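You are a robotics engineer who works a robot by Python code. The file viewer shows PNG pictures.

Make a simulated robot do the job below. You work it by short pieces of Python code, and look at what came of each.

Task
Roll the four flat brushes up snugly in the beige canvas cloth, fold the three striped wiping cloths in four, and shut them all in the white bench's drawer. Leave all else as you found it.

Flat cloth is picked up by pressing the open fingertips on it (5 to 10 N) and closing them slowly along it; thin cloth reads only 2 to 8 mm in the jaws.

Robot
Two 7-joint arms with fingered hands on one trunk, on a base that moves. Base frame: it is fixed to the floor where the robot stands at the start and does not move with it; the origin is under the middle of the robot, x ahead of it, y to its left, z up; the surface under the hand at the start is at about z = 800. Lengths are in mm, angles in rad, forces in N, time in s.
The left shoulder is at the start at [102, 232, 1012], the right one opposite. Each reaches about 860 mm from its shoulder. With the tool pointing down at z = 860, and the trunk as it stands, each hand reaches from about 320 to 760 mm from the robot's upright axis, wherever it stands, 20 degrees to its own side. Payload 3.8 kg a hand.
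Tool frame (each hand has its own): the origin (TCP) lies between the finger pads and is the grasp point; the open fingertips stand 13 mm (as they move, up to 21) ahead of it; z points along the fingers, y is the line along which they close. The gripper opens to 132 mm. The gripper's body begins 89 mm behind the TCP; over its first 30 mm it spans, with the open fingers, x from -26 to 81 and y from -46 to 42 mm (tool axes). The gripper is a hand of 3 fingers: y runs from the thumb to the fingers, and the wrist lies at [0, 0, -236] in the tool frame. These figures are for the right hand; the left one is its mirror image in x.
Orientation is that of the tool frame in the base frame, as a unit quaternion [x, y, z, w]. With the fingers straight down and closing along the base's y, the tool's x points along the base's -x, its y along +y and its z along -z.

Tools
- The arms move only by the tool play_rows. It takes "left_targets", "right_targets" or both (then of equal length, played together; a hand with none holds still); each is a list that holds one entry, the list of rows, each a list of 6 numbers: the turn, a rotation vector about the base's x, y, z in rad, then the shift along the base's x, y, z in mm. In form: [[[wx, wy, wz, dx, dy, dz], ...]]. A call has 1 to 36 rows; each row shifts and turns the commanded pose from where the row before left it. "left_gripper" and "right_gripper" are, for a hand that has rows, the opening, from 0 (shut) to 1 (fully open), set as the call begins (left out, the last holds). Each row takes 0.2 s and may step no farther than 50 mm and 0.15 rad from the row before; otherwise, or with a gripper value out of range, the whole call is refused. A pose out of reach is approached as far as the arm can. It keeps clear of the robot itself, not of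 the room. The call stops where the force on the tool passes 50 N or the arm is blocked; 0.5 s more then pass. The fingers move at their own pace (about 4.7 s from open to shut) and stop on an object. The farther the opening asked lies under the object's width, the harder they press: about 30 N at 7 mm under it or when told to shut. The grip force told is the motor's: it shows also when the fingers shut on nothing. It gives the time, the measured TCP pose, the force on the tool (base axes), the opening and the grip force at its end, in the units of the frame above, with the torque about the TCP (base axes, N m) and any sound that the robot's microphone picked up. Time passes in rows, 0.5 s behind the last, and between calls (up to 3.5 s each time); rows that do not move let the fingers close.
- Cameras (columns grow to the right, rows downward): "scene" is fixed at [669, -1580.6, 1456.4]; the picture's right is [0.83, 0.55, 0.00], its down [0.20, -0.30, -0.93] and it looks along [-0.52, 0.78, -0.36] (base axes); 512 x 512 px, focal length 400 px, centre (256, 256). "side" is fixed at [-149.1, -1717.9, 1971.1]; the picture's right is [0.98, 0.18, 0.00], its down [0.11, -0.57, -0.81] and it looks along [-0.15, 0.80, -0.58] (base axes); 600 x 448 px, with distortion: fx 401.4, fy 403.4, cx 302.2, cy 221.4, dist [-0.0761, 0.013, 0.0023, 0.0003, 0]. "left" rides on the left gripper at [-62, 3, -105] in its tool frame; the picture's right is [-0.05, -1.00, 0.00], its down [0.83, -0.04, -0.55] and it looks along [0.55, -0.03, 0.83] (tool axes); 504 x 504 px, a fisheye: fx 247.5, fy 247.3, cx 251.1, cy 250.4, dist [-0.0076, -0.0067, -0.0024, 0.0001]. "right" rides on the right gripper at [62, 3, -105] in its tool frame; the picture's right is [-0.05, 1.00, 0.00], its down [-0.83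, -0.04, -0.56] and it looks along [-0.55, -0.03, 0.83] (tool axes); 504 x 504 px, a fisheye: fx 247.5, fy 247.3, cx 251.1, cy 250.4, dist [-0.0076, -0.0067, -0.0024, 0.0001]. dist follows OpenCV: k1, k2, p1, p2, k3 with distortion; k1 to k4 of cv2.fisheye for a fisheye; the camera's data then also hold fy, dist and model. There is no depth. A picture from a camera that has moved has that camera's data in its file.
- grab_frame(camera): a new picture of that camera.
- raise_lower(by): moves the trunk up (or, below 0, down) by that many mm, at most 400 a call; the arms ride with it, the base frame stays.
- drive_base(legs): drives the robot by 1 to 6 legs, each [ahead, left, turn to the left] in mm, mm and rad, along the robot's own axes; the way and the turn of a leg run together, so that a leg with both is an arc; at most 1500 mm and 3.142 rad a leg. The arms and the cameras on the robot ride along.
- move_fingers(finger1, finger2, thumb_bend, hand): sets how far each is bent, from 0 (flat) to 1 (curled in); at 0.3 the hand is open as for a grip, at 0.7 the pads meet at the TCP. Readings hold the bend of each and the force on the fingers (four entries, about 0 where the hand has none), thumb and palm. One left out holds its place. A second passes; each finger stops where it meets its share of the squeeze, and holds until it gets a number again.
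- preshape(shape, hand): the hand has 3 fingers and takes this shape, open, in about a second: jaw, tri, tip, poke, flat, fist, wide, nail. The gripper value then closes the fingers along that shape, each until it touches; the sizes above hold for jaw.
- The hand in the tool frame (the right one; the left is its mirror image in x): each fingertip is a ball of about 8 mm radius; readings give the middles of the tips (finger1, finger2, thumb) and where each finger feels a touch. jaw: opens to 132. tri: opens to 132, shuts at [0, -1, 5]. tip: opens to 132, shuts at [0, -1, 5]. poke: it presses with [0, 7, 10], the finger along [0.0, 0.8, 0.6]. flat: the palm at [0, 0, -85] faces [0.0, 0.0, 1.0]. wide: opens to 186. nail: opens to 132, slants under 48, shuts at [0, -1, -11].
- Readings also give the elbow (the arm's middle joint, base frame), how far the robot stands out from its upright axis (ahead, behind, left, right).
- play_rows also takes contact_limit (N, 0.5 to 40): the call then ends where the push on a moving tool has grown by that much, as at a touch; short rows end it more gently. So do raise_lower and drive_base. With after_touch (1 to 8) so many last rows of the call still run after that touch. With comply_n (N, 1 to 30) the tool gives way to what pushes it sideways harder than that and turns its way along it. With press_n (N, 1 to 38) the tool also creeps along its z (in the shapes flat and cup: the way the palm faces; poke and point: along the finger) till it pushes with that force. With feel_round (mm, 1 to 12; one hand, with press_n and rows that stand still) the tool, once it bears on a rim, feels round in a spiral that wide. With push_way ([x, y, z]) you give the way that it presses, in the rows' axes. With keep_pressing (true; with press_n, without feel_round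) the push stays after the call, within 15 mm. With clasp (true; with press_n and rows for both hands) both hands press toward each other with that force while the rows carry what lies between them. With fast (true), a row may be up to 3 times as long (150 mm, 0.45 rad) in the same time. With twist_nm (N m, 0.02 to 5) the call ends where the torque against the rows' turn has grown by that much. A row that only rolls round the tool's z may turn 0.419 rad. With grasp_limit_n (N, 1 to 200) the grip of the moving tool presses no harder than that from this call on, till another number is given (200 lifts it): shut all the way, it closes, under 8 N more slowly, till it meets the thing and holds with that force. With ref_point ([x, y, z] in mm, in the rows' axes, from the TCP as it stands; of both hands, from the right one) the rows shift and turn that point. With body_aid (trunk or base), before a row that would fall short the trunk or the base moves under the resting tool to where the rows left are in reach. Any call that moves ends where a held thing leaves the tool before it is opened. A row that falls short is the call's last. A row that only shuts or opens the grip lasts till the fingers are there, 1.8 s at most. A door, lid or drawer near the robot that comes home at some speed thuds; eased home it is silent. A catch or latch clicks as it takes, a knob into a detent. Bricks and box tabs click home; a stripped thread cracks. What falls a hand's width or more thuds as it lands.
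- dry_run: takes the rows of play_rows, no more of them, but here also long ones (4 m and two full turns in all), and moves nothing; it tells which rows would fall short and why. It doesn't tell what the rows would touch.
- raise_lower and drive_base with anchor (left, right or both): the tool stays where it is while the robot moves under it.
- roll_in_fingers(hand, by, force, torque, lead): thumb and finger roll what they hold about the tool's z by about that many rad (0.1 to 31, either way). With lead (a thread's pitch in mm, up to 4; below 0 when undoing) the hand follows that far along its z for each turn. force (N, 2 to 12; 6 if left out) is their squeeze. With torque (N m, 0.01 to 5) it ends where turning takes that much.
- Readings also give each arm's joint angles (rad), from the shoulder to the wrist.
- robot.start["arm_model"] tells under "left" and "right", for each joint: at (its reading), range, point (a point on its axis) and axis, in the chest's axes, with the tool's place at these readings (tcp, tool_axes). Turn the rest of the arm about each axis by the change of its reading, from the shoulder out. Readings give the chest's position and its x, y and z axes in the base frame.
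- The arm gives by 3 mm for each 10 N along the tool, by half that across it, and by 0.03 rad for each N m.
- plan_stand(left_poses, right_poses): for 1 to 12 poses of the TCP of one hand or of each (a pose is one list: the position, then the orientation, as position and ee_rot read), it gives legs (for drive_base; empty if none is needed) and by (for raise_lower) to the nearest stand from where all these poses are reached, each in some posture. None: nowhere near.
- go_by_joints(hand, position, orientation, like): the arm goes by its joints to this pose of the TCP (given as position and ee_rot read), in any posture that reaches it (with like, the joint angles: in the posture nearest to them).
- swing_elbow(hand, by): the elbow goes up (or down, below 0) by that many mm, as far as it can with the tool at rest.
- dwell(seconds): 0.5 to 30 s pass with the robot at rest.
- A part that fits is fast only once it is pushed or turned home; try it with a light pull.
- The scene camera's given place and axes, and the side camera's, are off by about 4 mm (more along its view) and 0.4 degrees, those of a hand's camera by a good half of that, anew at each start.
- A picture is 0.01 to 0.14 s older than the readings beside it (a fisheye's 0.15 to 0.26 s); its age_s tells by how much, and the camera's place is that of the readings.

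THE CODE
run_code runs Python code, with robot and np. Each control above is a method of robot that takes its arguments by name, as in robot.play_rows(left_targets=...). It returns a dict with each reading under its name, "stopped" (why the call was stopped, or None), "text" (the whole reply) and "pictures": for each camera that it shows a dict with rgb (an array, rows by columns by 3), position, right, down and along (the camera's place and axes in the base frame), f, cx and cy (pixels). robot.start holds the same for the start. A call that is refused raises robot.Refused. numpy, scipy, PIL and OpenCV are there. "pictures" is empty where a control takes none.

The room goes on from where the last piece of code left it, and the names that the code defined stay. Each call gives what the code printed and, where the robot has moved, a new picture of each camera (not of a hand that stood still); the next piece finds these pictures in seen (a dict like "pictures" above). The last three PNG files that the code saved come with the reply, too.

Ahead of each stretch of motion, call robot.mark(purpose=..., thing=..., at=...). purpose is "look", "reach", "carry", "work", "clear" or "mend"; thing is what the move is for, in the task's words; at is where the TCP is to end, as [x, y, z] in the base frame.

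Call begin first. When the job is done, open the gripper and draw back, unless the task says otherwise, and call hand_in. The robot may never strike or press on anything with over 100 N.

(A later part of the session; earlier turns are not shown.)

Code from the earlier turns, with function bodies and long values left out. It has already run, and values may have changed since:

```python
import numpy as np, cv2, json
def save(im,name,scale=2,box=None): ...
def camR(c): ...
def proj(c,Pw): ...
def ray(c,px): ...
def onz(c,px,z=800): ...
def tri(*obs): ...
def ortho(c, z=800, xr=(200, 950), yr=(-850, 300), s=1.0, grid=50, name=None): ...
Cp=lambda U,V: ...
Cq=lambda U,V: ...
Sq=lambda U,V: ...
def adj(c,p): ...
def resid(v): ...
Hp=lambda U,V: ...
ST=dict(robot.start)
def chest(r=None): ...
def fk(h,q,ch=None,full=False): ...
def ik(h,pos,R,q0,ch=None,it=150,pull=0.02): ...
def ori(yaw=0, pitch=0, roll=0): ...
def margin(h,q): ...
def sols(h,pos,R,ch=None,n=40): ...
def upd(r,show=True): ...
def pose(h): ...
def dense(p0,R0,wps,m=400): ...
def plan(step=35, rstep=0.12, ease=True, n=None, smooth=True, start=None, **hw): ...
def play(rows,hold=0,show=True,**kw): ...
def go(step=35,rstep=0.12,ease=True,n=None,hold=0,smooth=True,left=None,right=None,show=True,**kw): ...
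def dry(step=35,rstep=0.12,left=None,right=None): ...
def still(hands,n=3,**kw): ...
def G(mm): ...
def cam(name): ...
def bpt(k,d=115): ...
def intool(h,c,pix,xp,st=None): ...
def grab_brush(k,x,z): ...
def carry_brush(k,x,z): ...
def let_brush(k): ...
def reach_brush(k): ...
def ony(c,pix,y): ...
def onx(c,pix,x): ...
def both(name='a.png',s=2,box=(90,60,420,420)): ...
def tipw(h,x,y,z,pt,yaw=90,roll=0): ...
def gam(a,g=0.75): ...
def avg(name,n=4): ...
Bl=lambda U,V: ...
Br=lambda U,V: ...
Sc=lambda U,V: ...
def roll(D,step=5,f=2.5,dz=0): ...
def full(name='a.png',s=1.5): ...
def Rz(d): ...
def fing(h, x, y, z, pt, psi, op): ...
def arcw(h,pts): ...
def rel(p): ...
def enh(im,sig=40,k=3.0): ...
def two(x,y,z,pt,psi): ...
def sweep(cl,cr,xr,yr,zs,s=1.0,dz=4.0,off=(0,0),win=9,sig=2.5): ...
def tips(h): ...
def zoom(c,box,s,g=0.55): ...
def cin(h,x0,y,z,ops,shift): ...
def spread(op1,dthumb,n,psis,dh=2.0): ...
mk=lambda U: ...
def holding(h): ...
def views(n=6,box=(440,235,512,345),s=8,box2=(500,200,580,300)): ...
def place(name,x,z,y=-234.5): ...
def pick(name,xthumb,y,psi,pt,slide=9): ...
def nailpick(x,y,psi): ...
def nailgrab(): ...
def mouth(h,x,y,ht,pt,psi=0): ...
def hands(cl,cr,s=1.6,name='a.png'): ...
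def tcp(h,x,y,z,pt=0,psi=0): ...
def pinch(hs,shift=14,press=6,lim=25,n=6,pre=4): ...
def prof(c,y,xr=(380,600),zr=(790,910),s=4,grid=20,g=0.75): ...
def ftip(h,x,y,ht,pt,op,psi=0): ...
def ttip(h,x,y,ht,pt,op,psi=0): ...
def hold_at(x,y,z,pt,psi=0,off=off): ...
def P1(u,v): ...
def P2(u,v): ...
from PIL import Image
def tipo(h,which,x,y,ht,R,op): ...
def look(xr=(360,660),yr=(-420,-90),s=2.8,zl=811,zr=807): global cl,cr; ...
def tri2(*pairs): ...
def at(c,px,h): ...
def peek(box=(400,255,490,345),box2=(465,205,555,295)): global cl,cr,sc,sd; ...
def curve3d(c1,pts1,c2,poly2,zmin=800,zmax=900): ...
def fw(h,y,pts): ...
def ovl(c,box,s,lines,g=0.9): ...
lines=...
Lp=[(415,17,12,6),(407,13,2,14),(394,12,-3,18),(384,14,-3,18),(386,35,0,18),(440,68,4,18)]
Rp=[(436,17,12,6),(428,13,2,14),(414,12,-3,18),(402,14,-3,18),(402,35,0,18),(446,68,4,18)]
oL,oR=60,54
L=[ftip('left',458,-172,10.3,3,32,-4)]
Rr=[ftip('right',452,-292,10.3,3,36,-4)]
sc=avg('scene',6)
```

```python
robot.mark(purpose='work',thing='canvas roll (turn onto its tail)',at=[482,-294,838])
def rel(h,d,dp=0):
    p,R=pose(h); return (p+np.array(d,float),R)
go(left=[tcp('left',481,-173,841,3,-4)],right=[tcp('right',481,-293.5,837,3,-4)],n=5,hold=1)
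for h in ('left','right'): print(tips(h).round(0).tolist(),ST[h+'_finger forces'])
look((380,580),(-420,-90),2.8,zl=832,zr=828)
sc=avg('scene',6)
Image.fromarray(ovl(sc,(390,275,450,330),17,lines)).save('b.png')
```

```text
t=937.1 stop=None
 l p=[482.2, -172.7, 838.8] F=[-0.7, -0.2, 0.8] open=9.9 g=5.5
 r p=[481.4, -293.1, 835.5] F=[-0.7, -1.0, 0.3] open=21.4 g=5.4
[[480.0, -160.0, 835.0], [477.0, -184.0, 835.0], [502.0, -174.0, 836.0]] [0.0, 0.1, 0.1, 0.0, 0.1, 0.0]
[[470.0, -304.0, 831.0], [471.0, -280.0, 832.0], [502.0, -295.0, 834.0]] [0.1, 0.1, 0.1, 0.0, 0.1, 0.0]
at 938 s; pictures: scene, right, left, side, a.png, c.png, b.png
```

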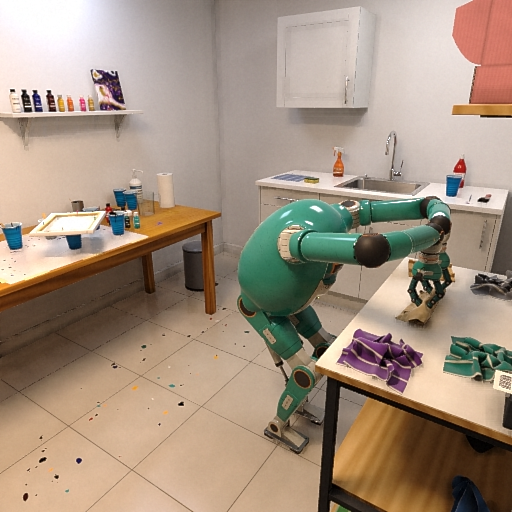

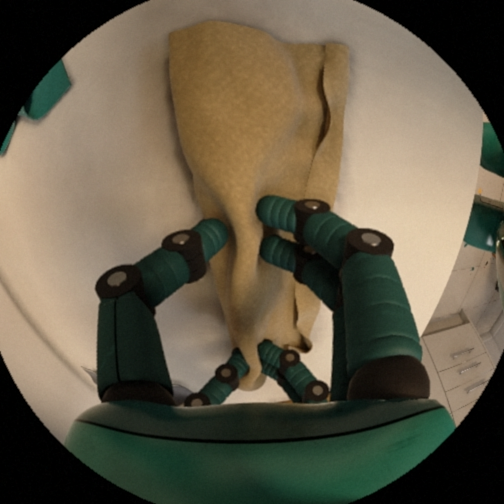

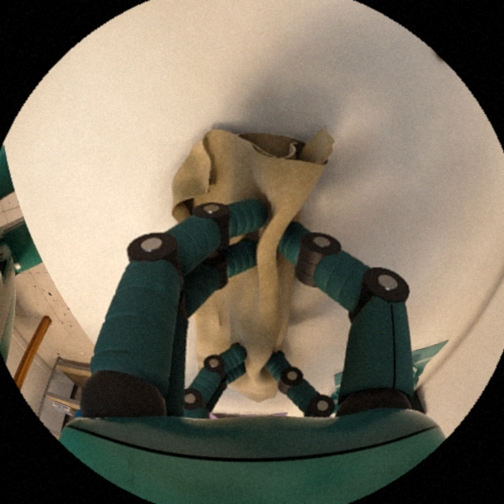

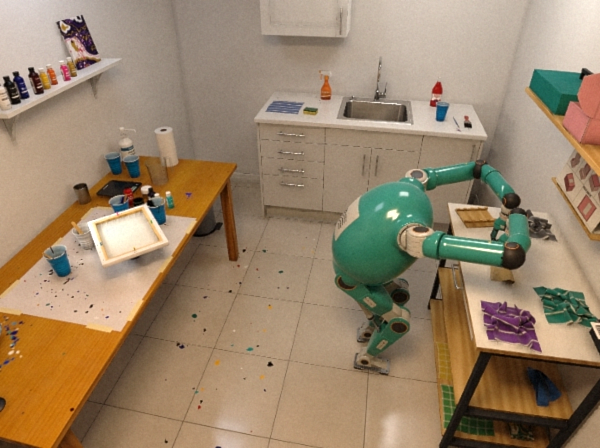

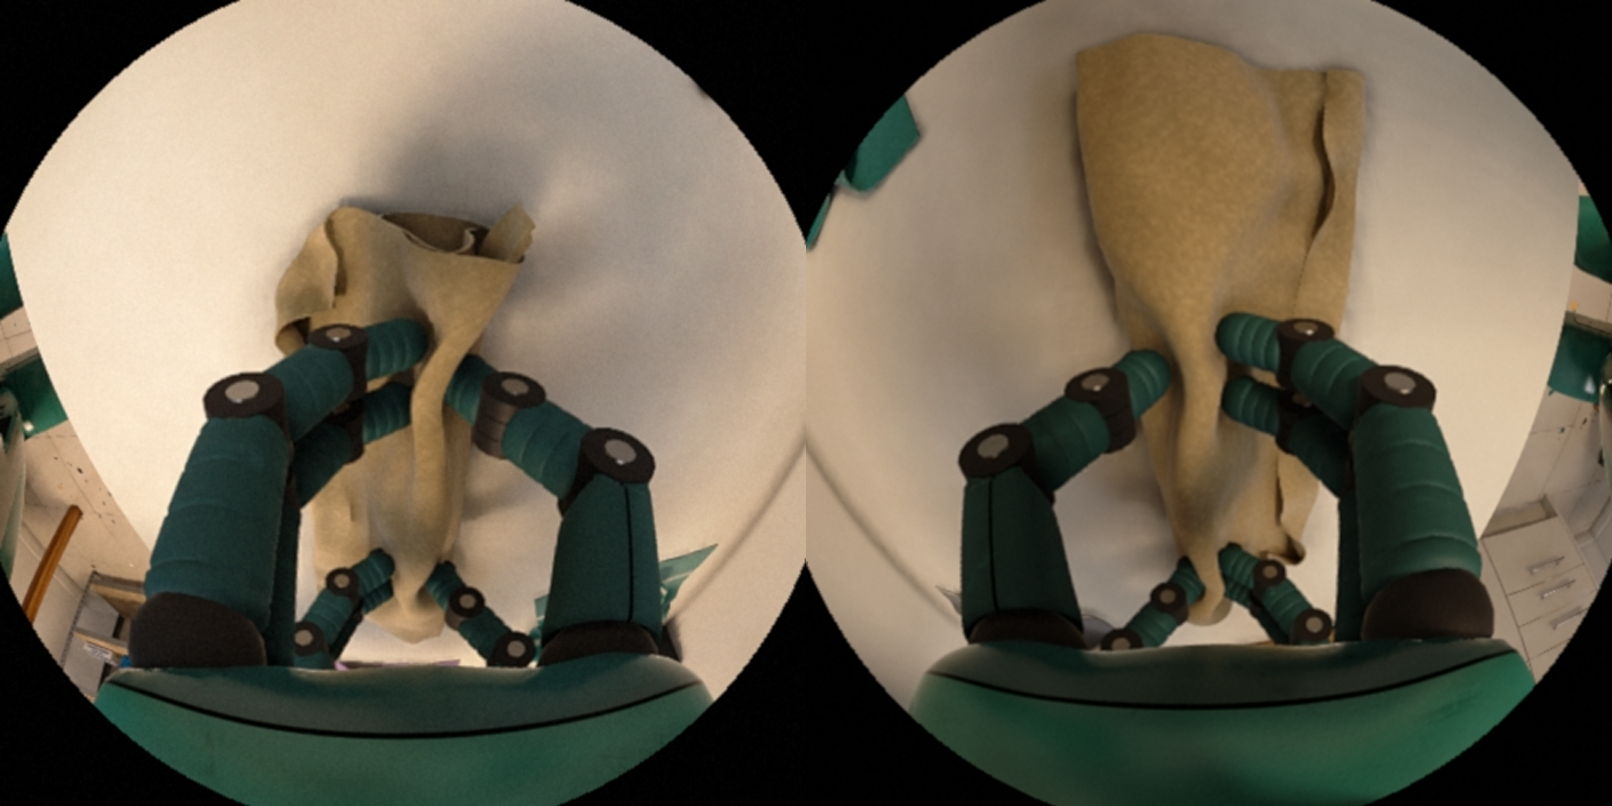

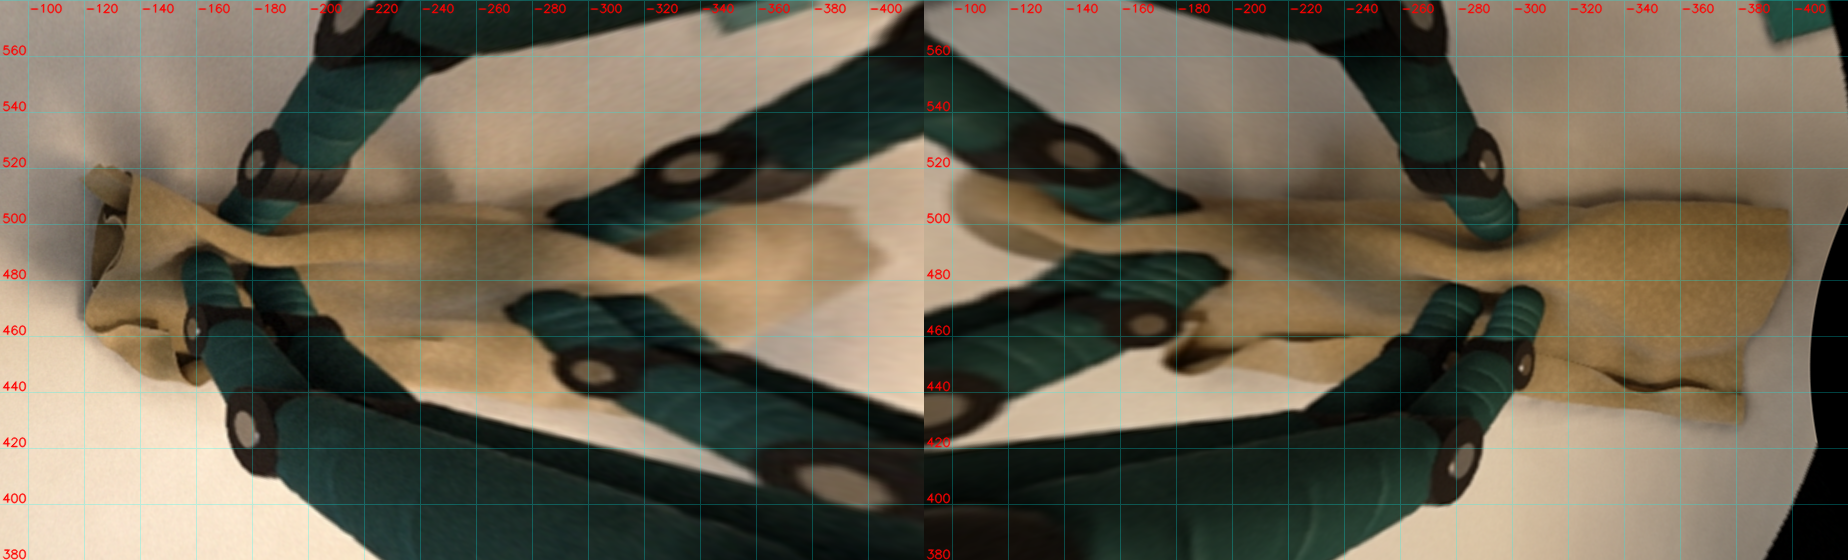

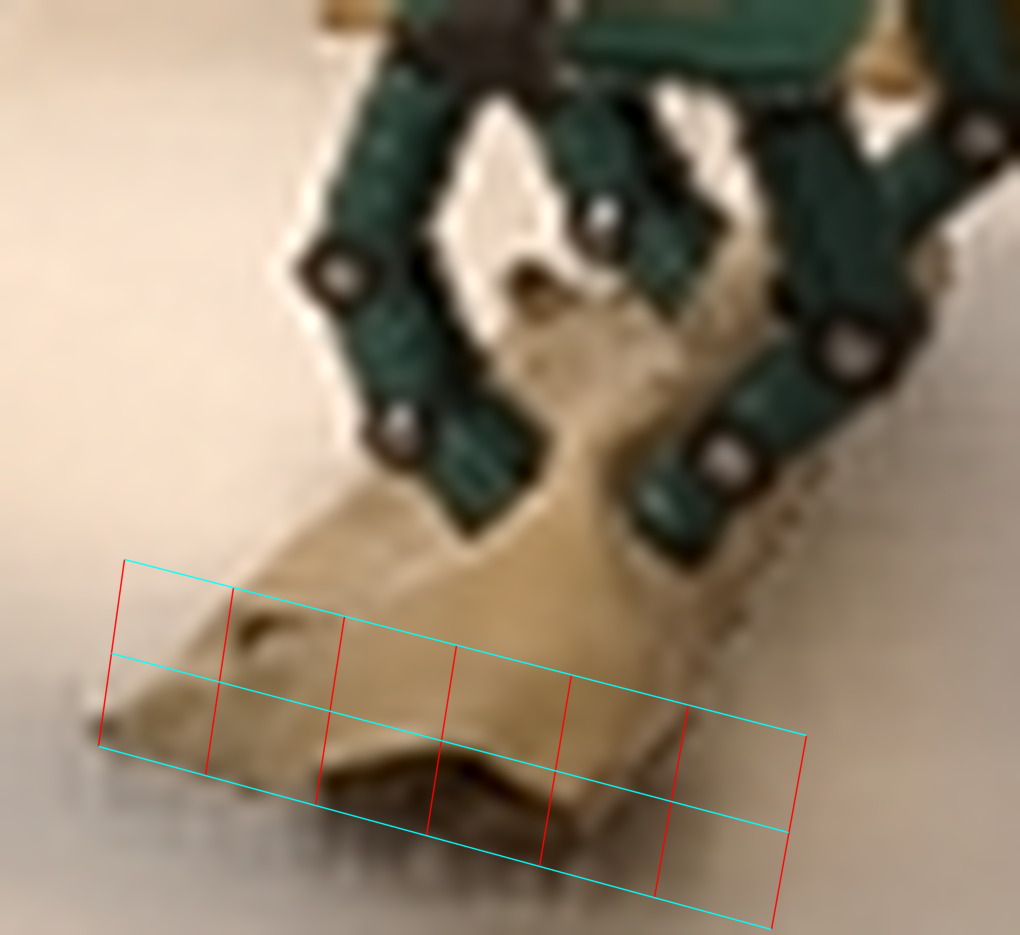

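```python
cl=avg('left',6); cr=avg('right',6)
a=zoom(cl,(160,100,360,300),4.8,0.75); b=zoom(cr,(150,200,350,400),4.8,0.75)
Image.fromarray(np.hstack([a,b])).save('a.png')
print(robot.dwell.__doc__ if False else '', ST['left_force'],ST['right_force'])
```

```text
[-0.7, -0.2, 0.8] [-0.7, -1.0, 0.3]
at 938 s; pictures: a.png
```

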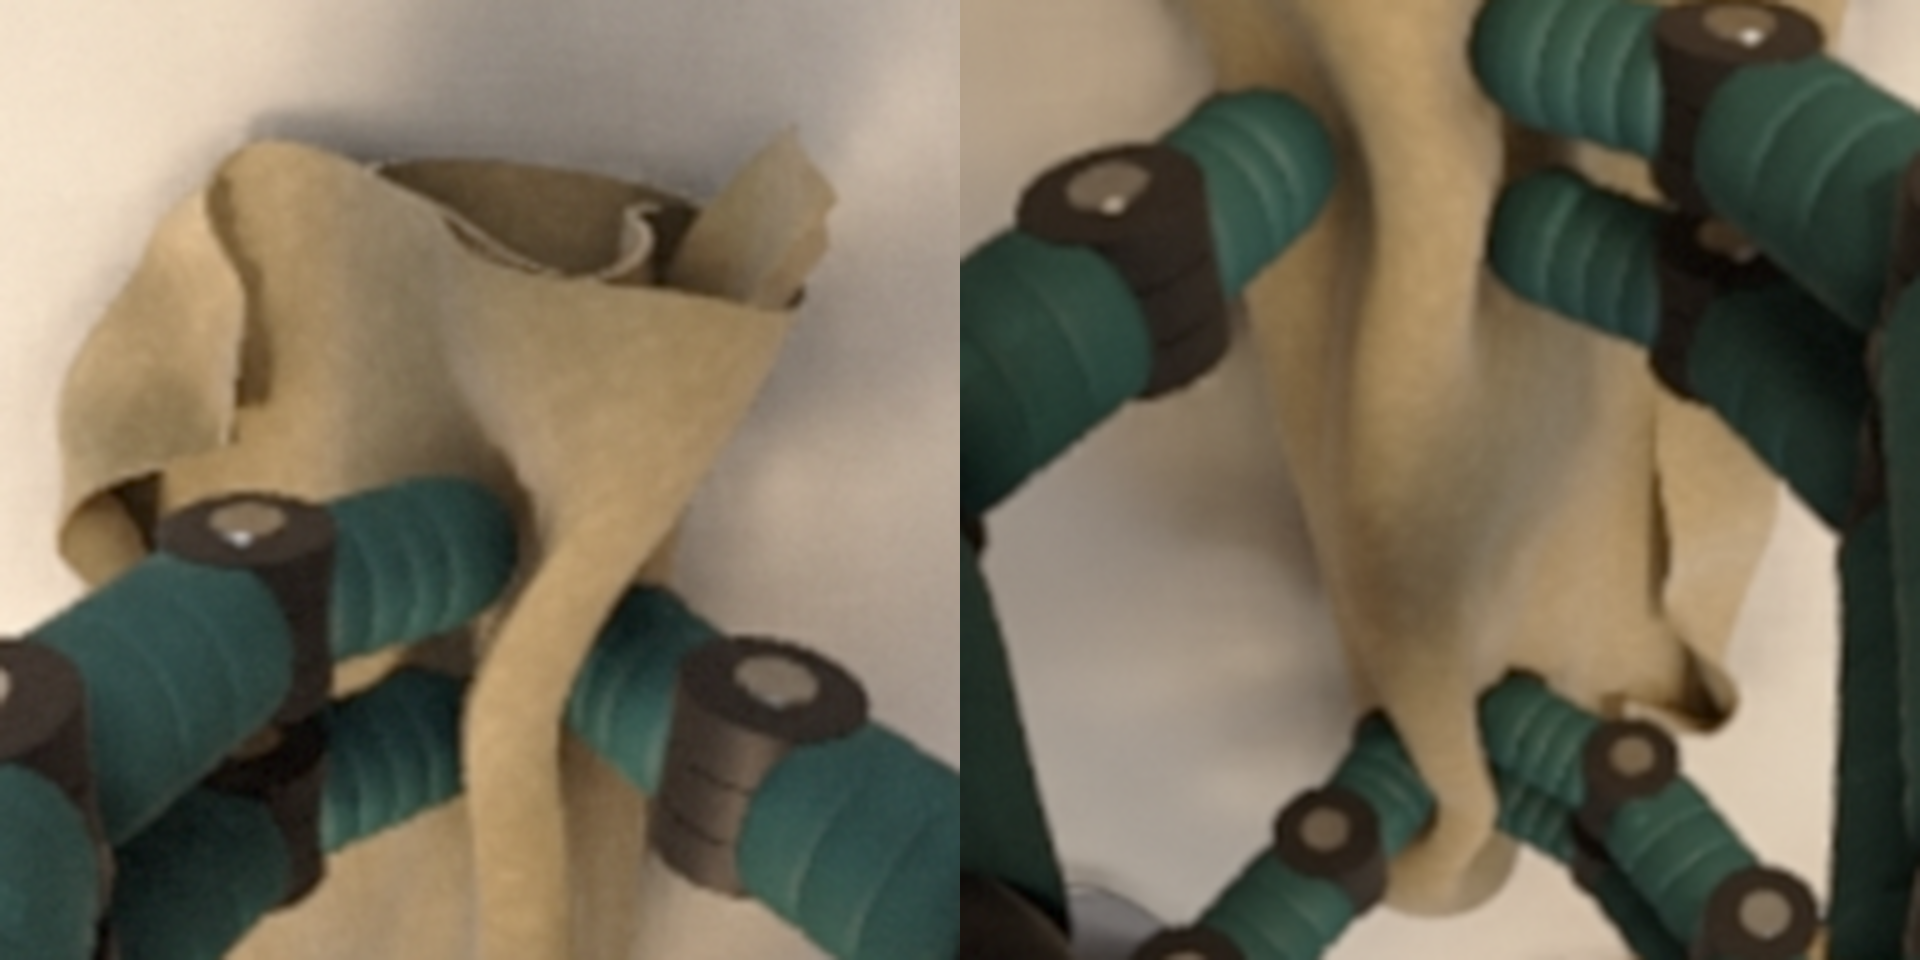

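```python
robot.mark(purpose='mend',thing='canvas roll (draw the outer turn tight again)',at=[470,-293,828])
op=36
L=[ftip('left',476,-172,24,8,14,-4),ftip('left',464,-172,19,18,30,-4),ftip('left',457,-172,11.5,25,op,-4)]
Rr=[ftip('right',466,-292,24,8,22,-4),ftip('right',456,-292,19,18,33,-4),ftip('right',450,-292,11.5,25,op,-4)]
go(left=L,right=Rr,n=7,left_gripper=G(op),right_gripper=G(op),grasp_limit_n=25)
for h in ('left','right'): print(tips(h).round(0).tolist(),ST[h+'_finger forces'])
look((380,580),(-420,-90),2.8,zl=817,zr=813)
sc=avg('scene',6)
Image.fromarray(ovl(sc,(390,275,450,330),17,lines)).save('b.png')
```

```text
t=939.5 stop=None
 l p=[475.6, -174.1, 834.2] F=[-0.7, 0.3, 1.2] open=35.5 g=0.1
 r p=[471.4, -294.3, 830.2] F=[-0.5, -0.7, -0.1] open=36.4 g=0.0
[[455.0, -161.0, 819.0], [454.0, -185.0, 819.0], [502.0, -176.0, 843.0]] [0.0, 0.0, 0.1, 0.0, 0.1, 0.1]
[[450.0, -305.0, 815.0], [451.0, -281.0, 815.0], [498.0, -296.0, 837.0]] [0.0, 0.0, 0.0, 0.0, 0.0, 0.1]
at 939 s; pictures: scene, right, left, side, a.png, c.png, b.png
```

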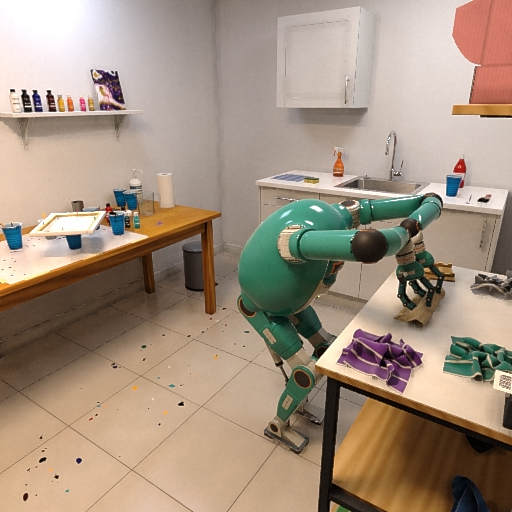

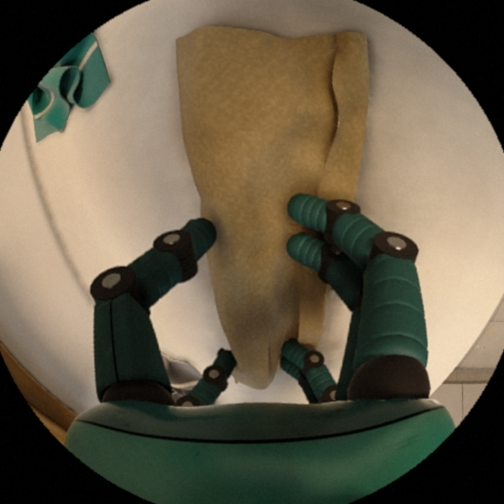

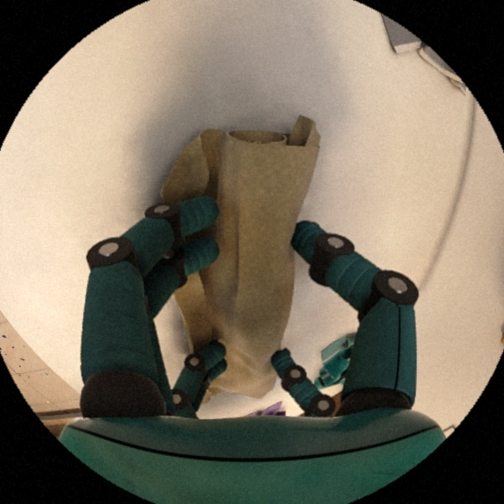

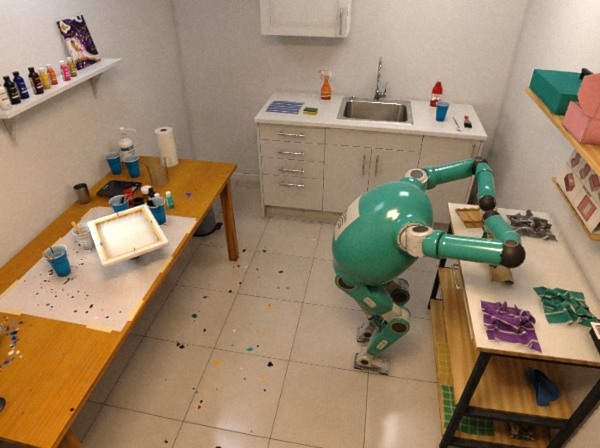

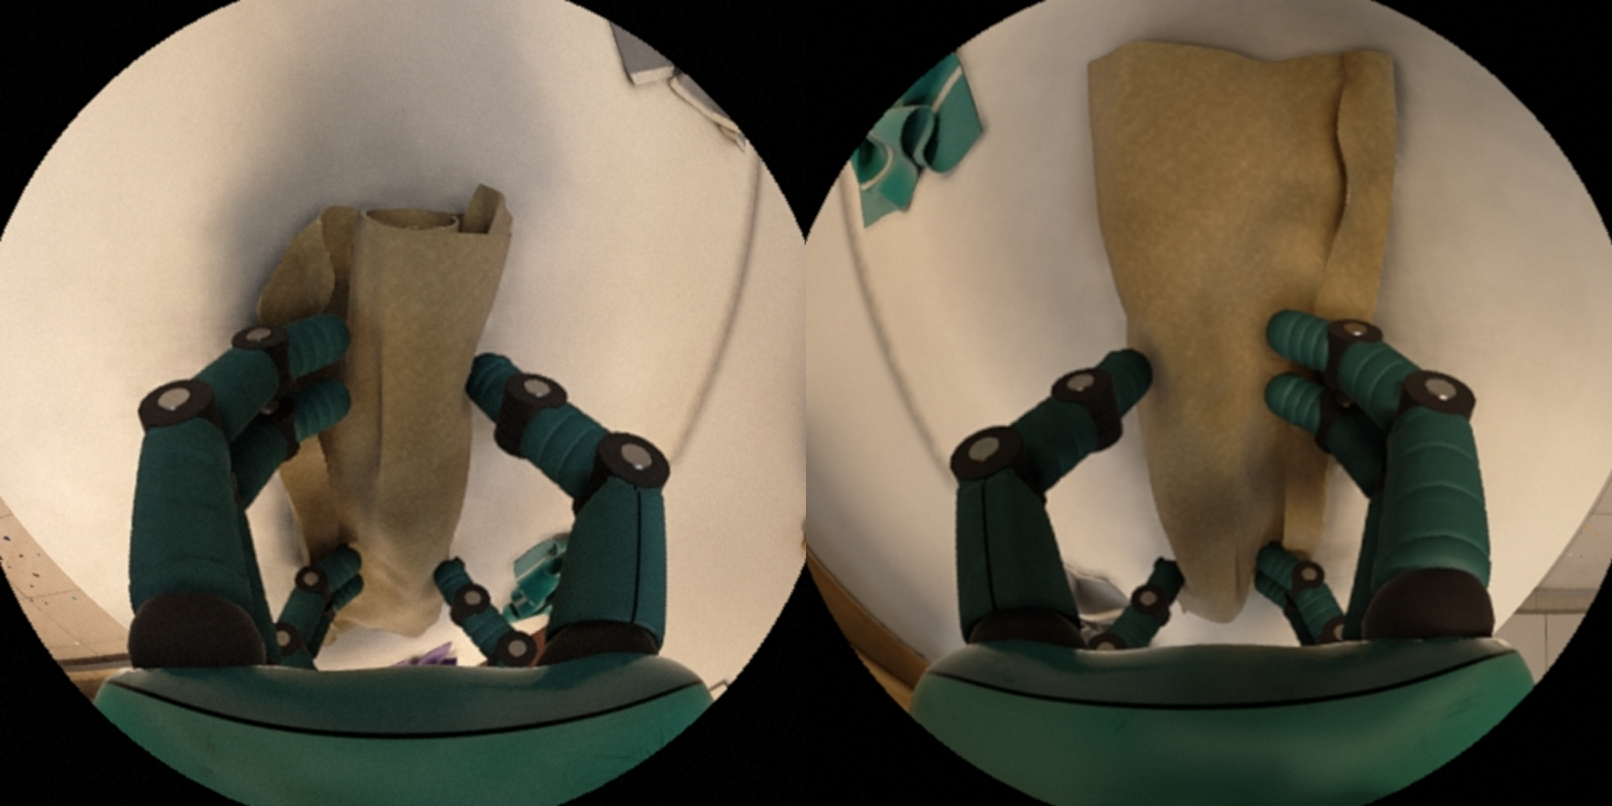

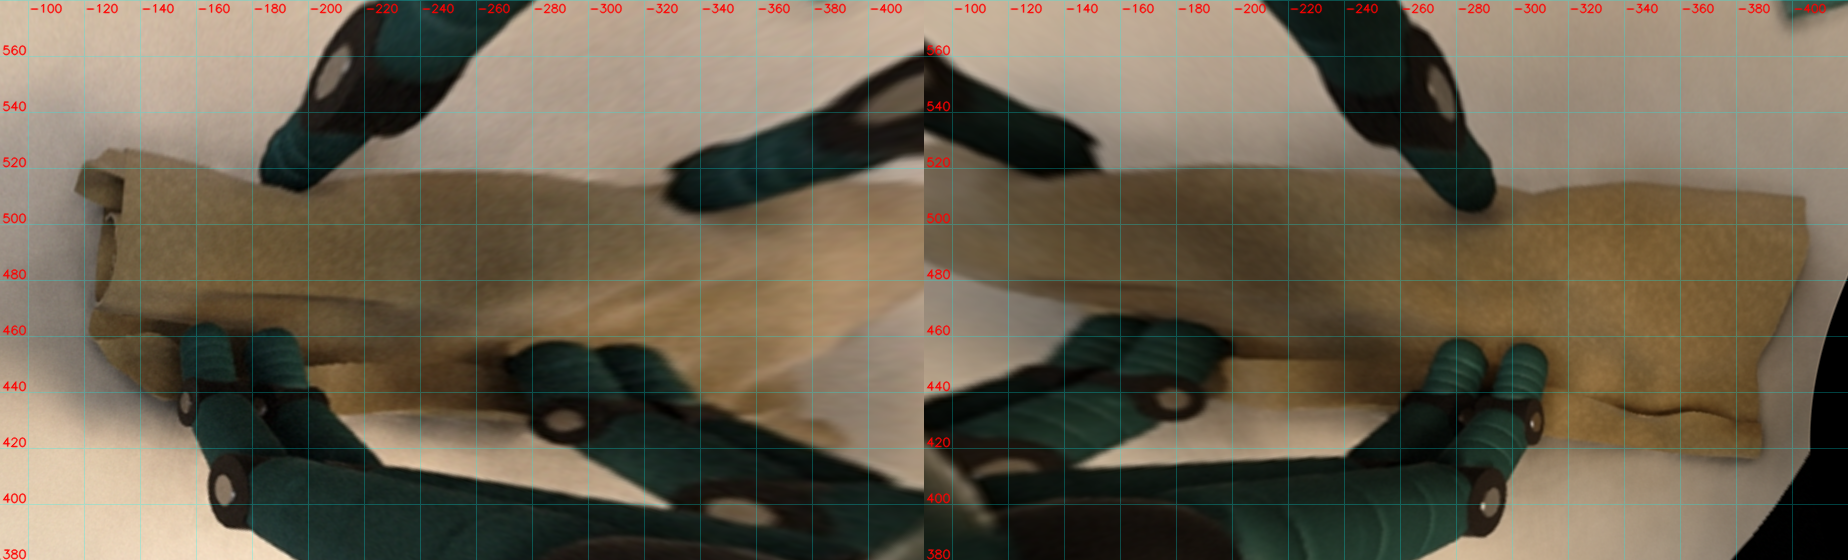

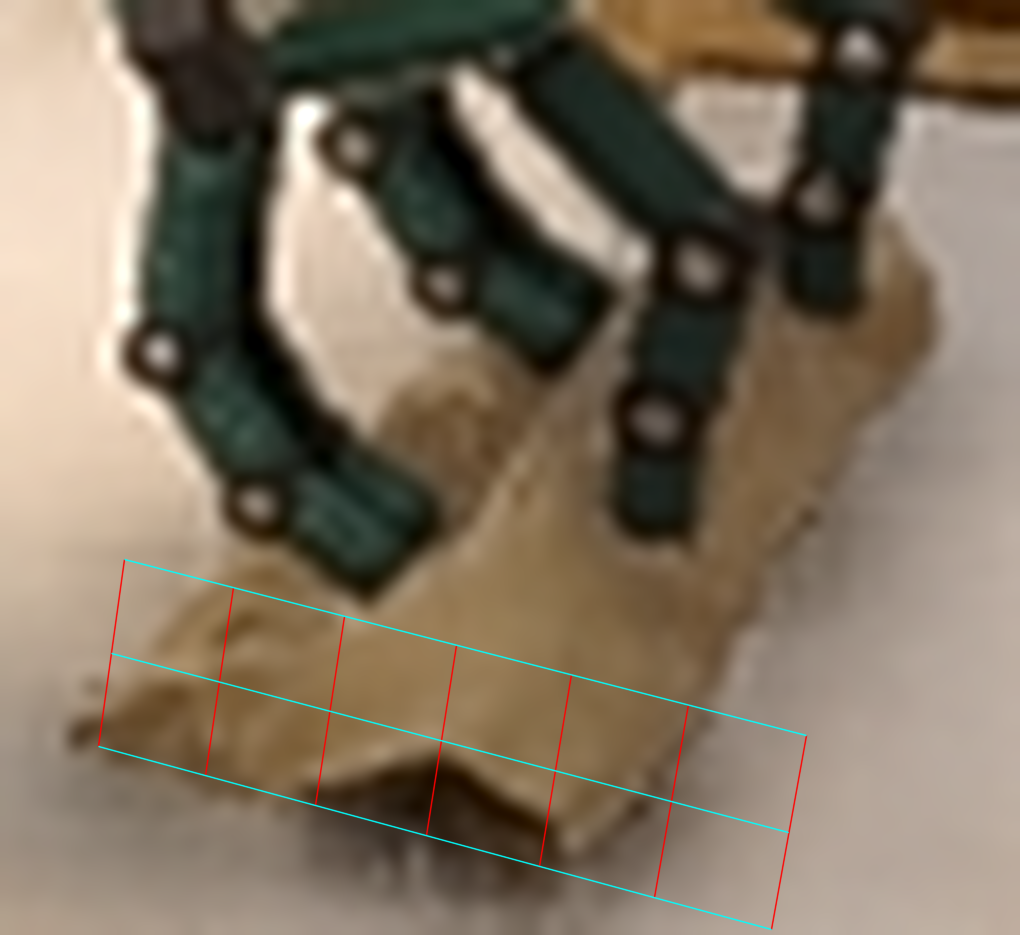

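```python
robot.mark(purpose='mend',thing='canvas roll (draw the outer turn tight again)',at=[449,-292,828])
rows={h:np.array([[0,0,0,0,0,-1.0]]*2) for h in ('left','right')}
play(rows,show=False)
still(['left','right'],4,press_n=6,show=False)
for h in ('left','right'): print(tips(h).round(0).tolist(),ST[h+'_force'])
rows={'left':np.array([[0,0,0,-4.0,0.3,0]]*6),'right':np.array([[0,0,0,-3.4,0.25,0]]*6)}
play(rows,press_n=6)
for h in ('left','right'): print(tips(h).round(0).tolist(),ST[h+'_finger forces'])
look((380,580),(-420,-90),2.8,zl=817,zr=813)
sc=avg('scene',6)
Image.fromarray(ovl(sc,(390,275,450,330),17,lines)).save('b.png')
```

```text
[[458.0, -160.0, 814.0], [455.0, -185.0, 813.0], [503.0, -176.0, 838.0]] [-0.8, 0.6, 3.9]
[[451.0, -305.0, 810.0], [452.0, -280.0, 810.0], [499.0, -296.0, 832.0]] [-1.2, -1.0, 4.8]
t=943.0 stop=None
 l p=[456.9, -173.0, 827.0] F=[2.4, 0.1, 11.7] open=34.3 g=0.0
 r p=[456.4, -292.7, 823.7] F=[2.4, -1.3, 11.1] open=35.9 g=0.1
[[439.0, -160.0, 814.0], [437.0, -184.0, 812.0], [483.0, -175.0, 836.0]] [0.1, 0.0, 0.0, 0.0, 0.0, 0.0]
[[435.0, -304.0, 810.0], [437.0, -280.0, 810.0], [483.0, -295.0, 831.0]] [0.0, 0.1, 0.1, 0.1, 0.1, 0.0]
at 943 s; pictures: scene, right, left, side, a.png, c.png, b.png
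```

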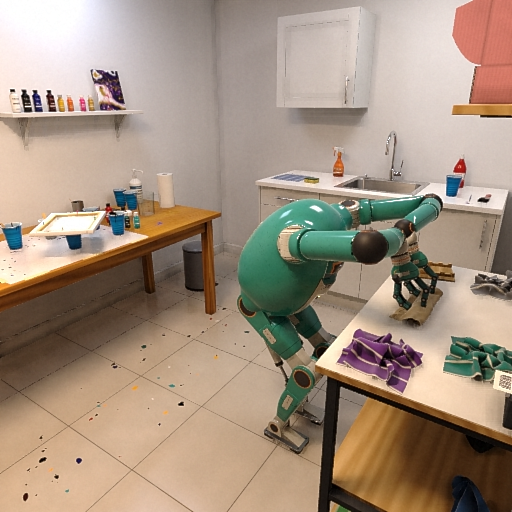

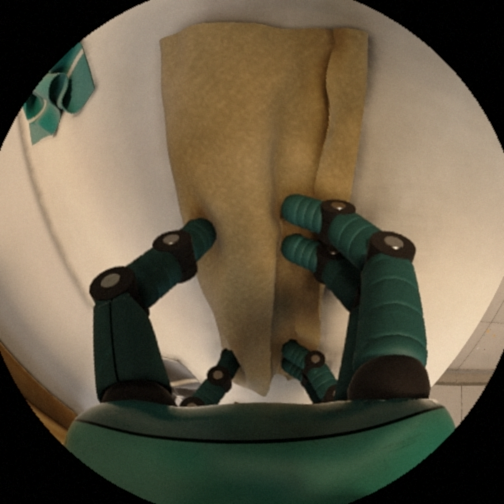

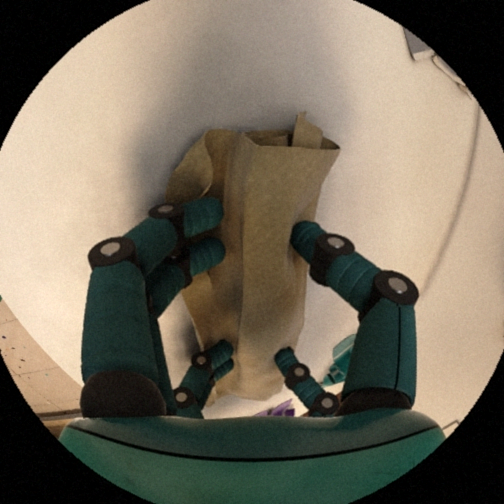

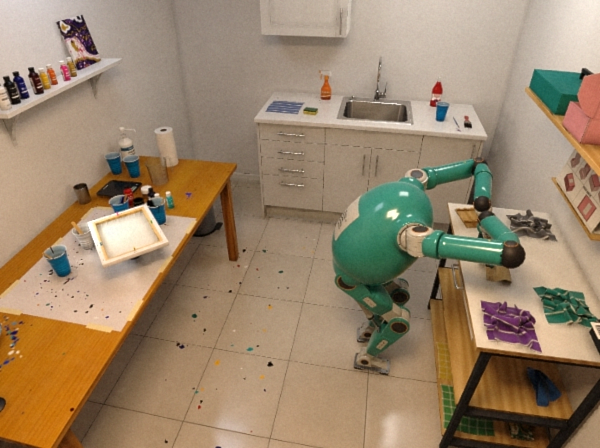

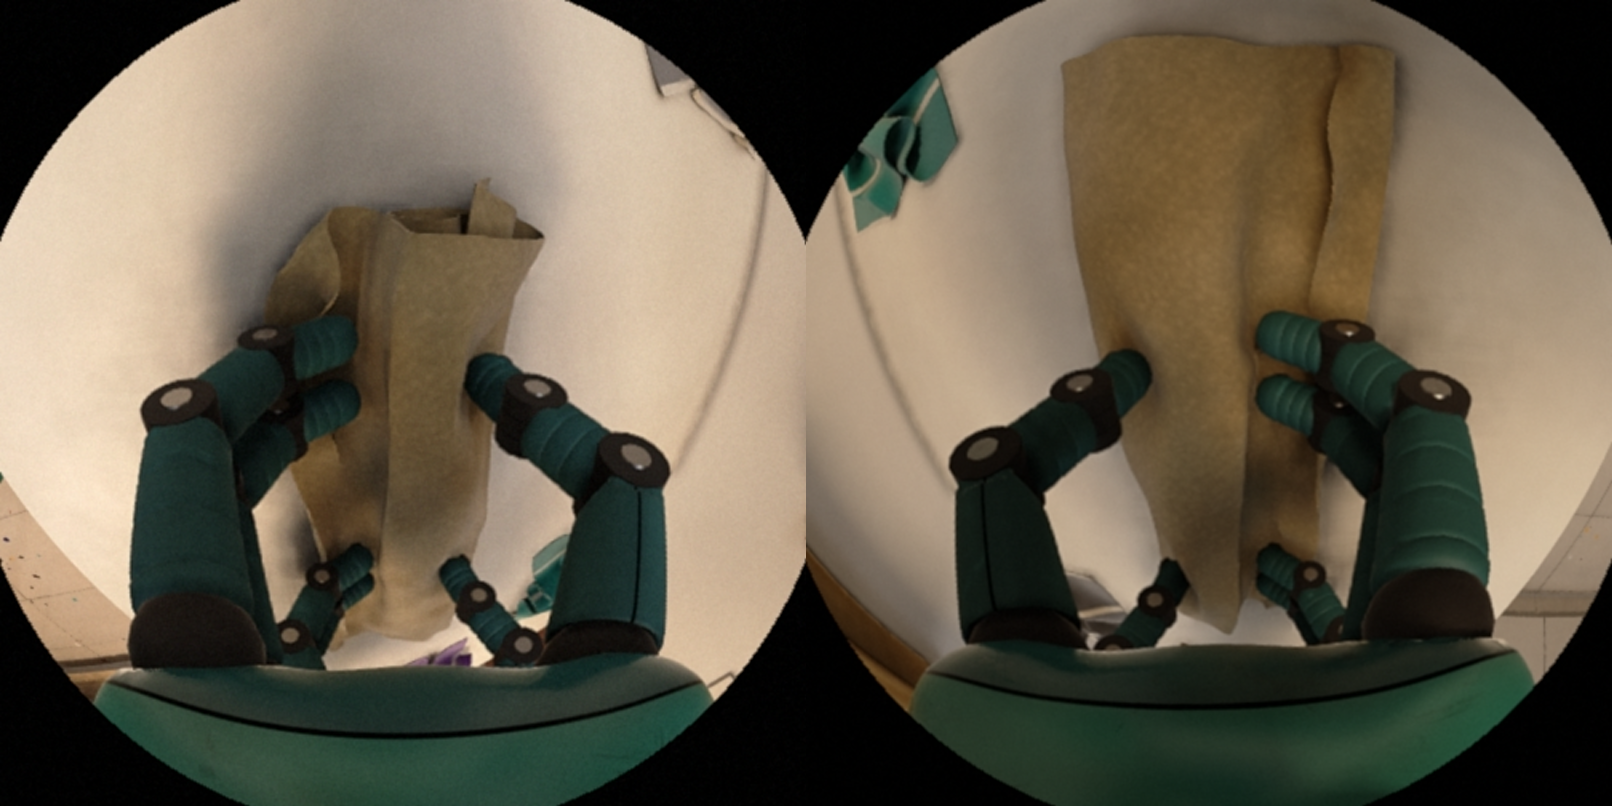

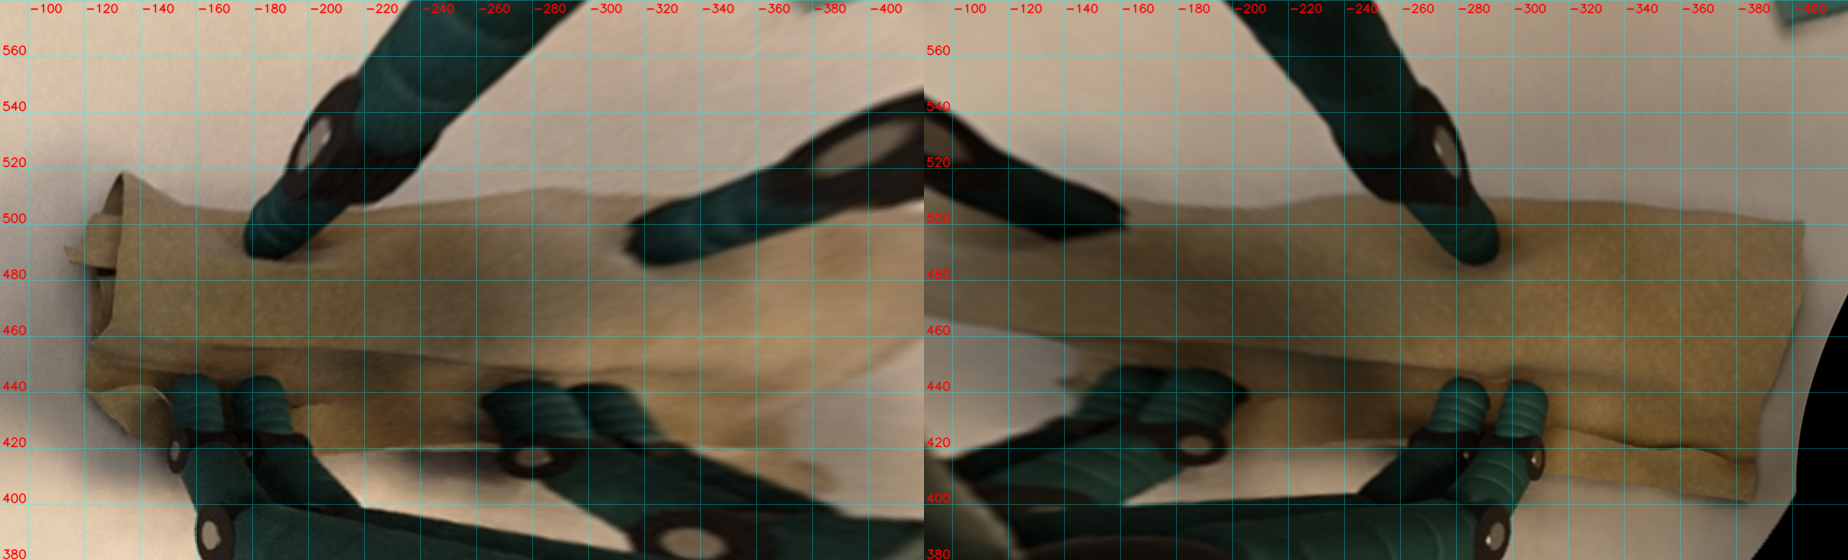

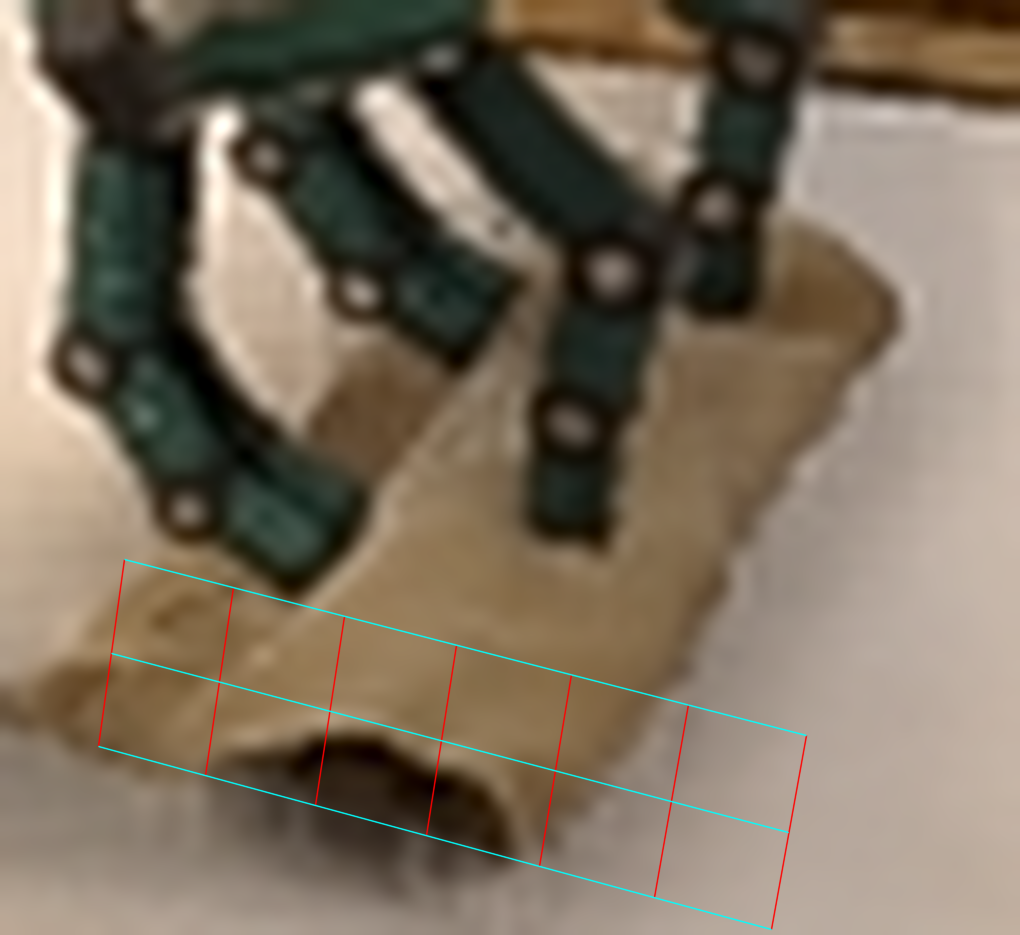

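```python
robot.mark(purpose='reach',thing='canvas roll (low grip)',at=[483,-292,817])
oL,oR=64,68
L=[ftip('left',441,-171,19,26,44,-3),ftip('left',445,-169,20,14,oL,-3),ftip('left',448,-168,13,3,oL,-3),ftip('left',449,-168,9.5,0,oL,-3)]
Rr=[ftip('right',436,-292,19,26,46,-3),ftip('right',438,-291,20,14,oR,-3),ftip('right',440,-290,13,3,oR,-3),ftip('right',441,-290,9.5,0,oR,-3)]
go(left=L[:1],right=Rr[:1],n=3,hold=1,left_gripper=G(oL),right_gripper=G(oR),show=False)
go(left=L[1:],right=Rr[1:],n=9)
for h in ('left','right'): print(tips(h).round(0).tolist(),ST[h+'_finger forces'])
look((380,580),(-420,-90),2.8,zl=817,zr=813)
sc=avg('scene',6)
Image.fromarray(ovl(sc,(390,275,450,330),17,lines)).save('b.png')
```

```text
t=947.0 stop=None
 l p=[487.0, -170.1, 820.5] F=[-0.1, 0.5, 4.1] open=64.1 g=0.1
 r p=[484.9, -292.0, 816.1] F=[-0.6, -1.5, 5.4] open=68.0 g=0.1
[[447.0, -156.0, 814.0], [447.0, -180.0, 815.0], [528.0, -172.0, 817.0]] [0.1, 0.0, 0.0, 0.0, 0.0, 0.0]
[[443.0, -301.0, 811.0], [444.0, -278.0, 811.0], [528.0, -294.0, 812.0]] [0.1, 0.0, 0.0, 0.1, 0.0, 0.1]
at 947 s; pictures: scene, right, left, side, a.png, c.png, b.png
```

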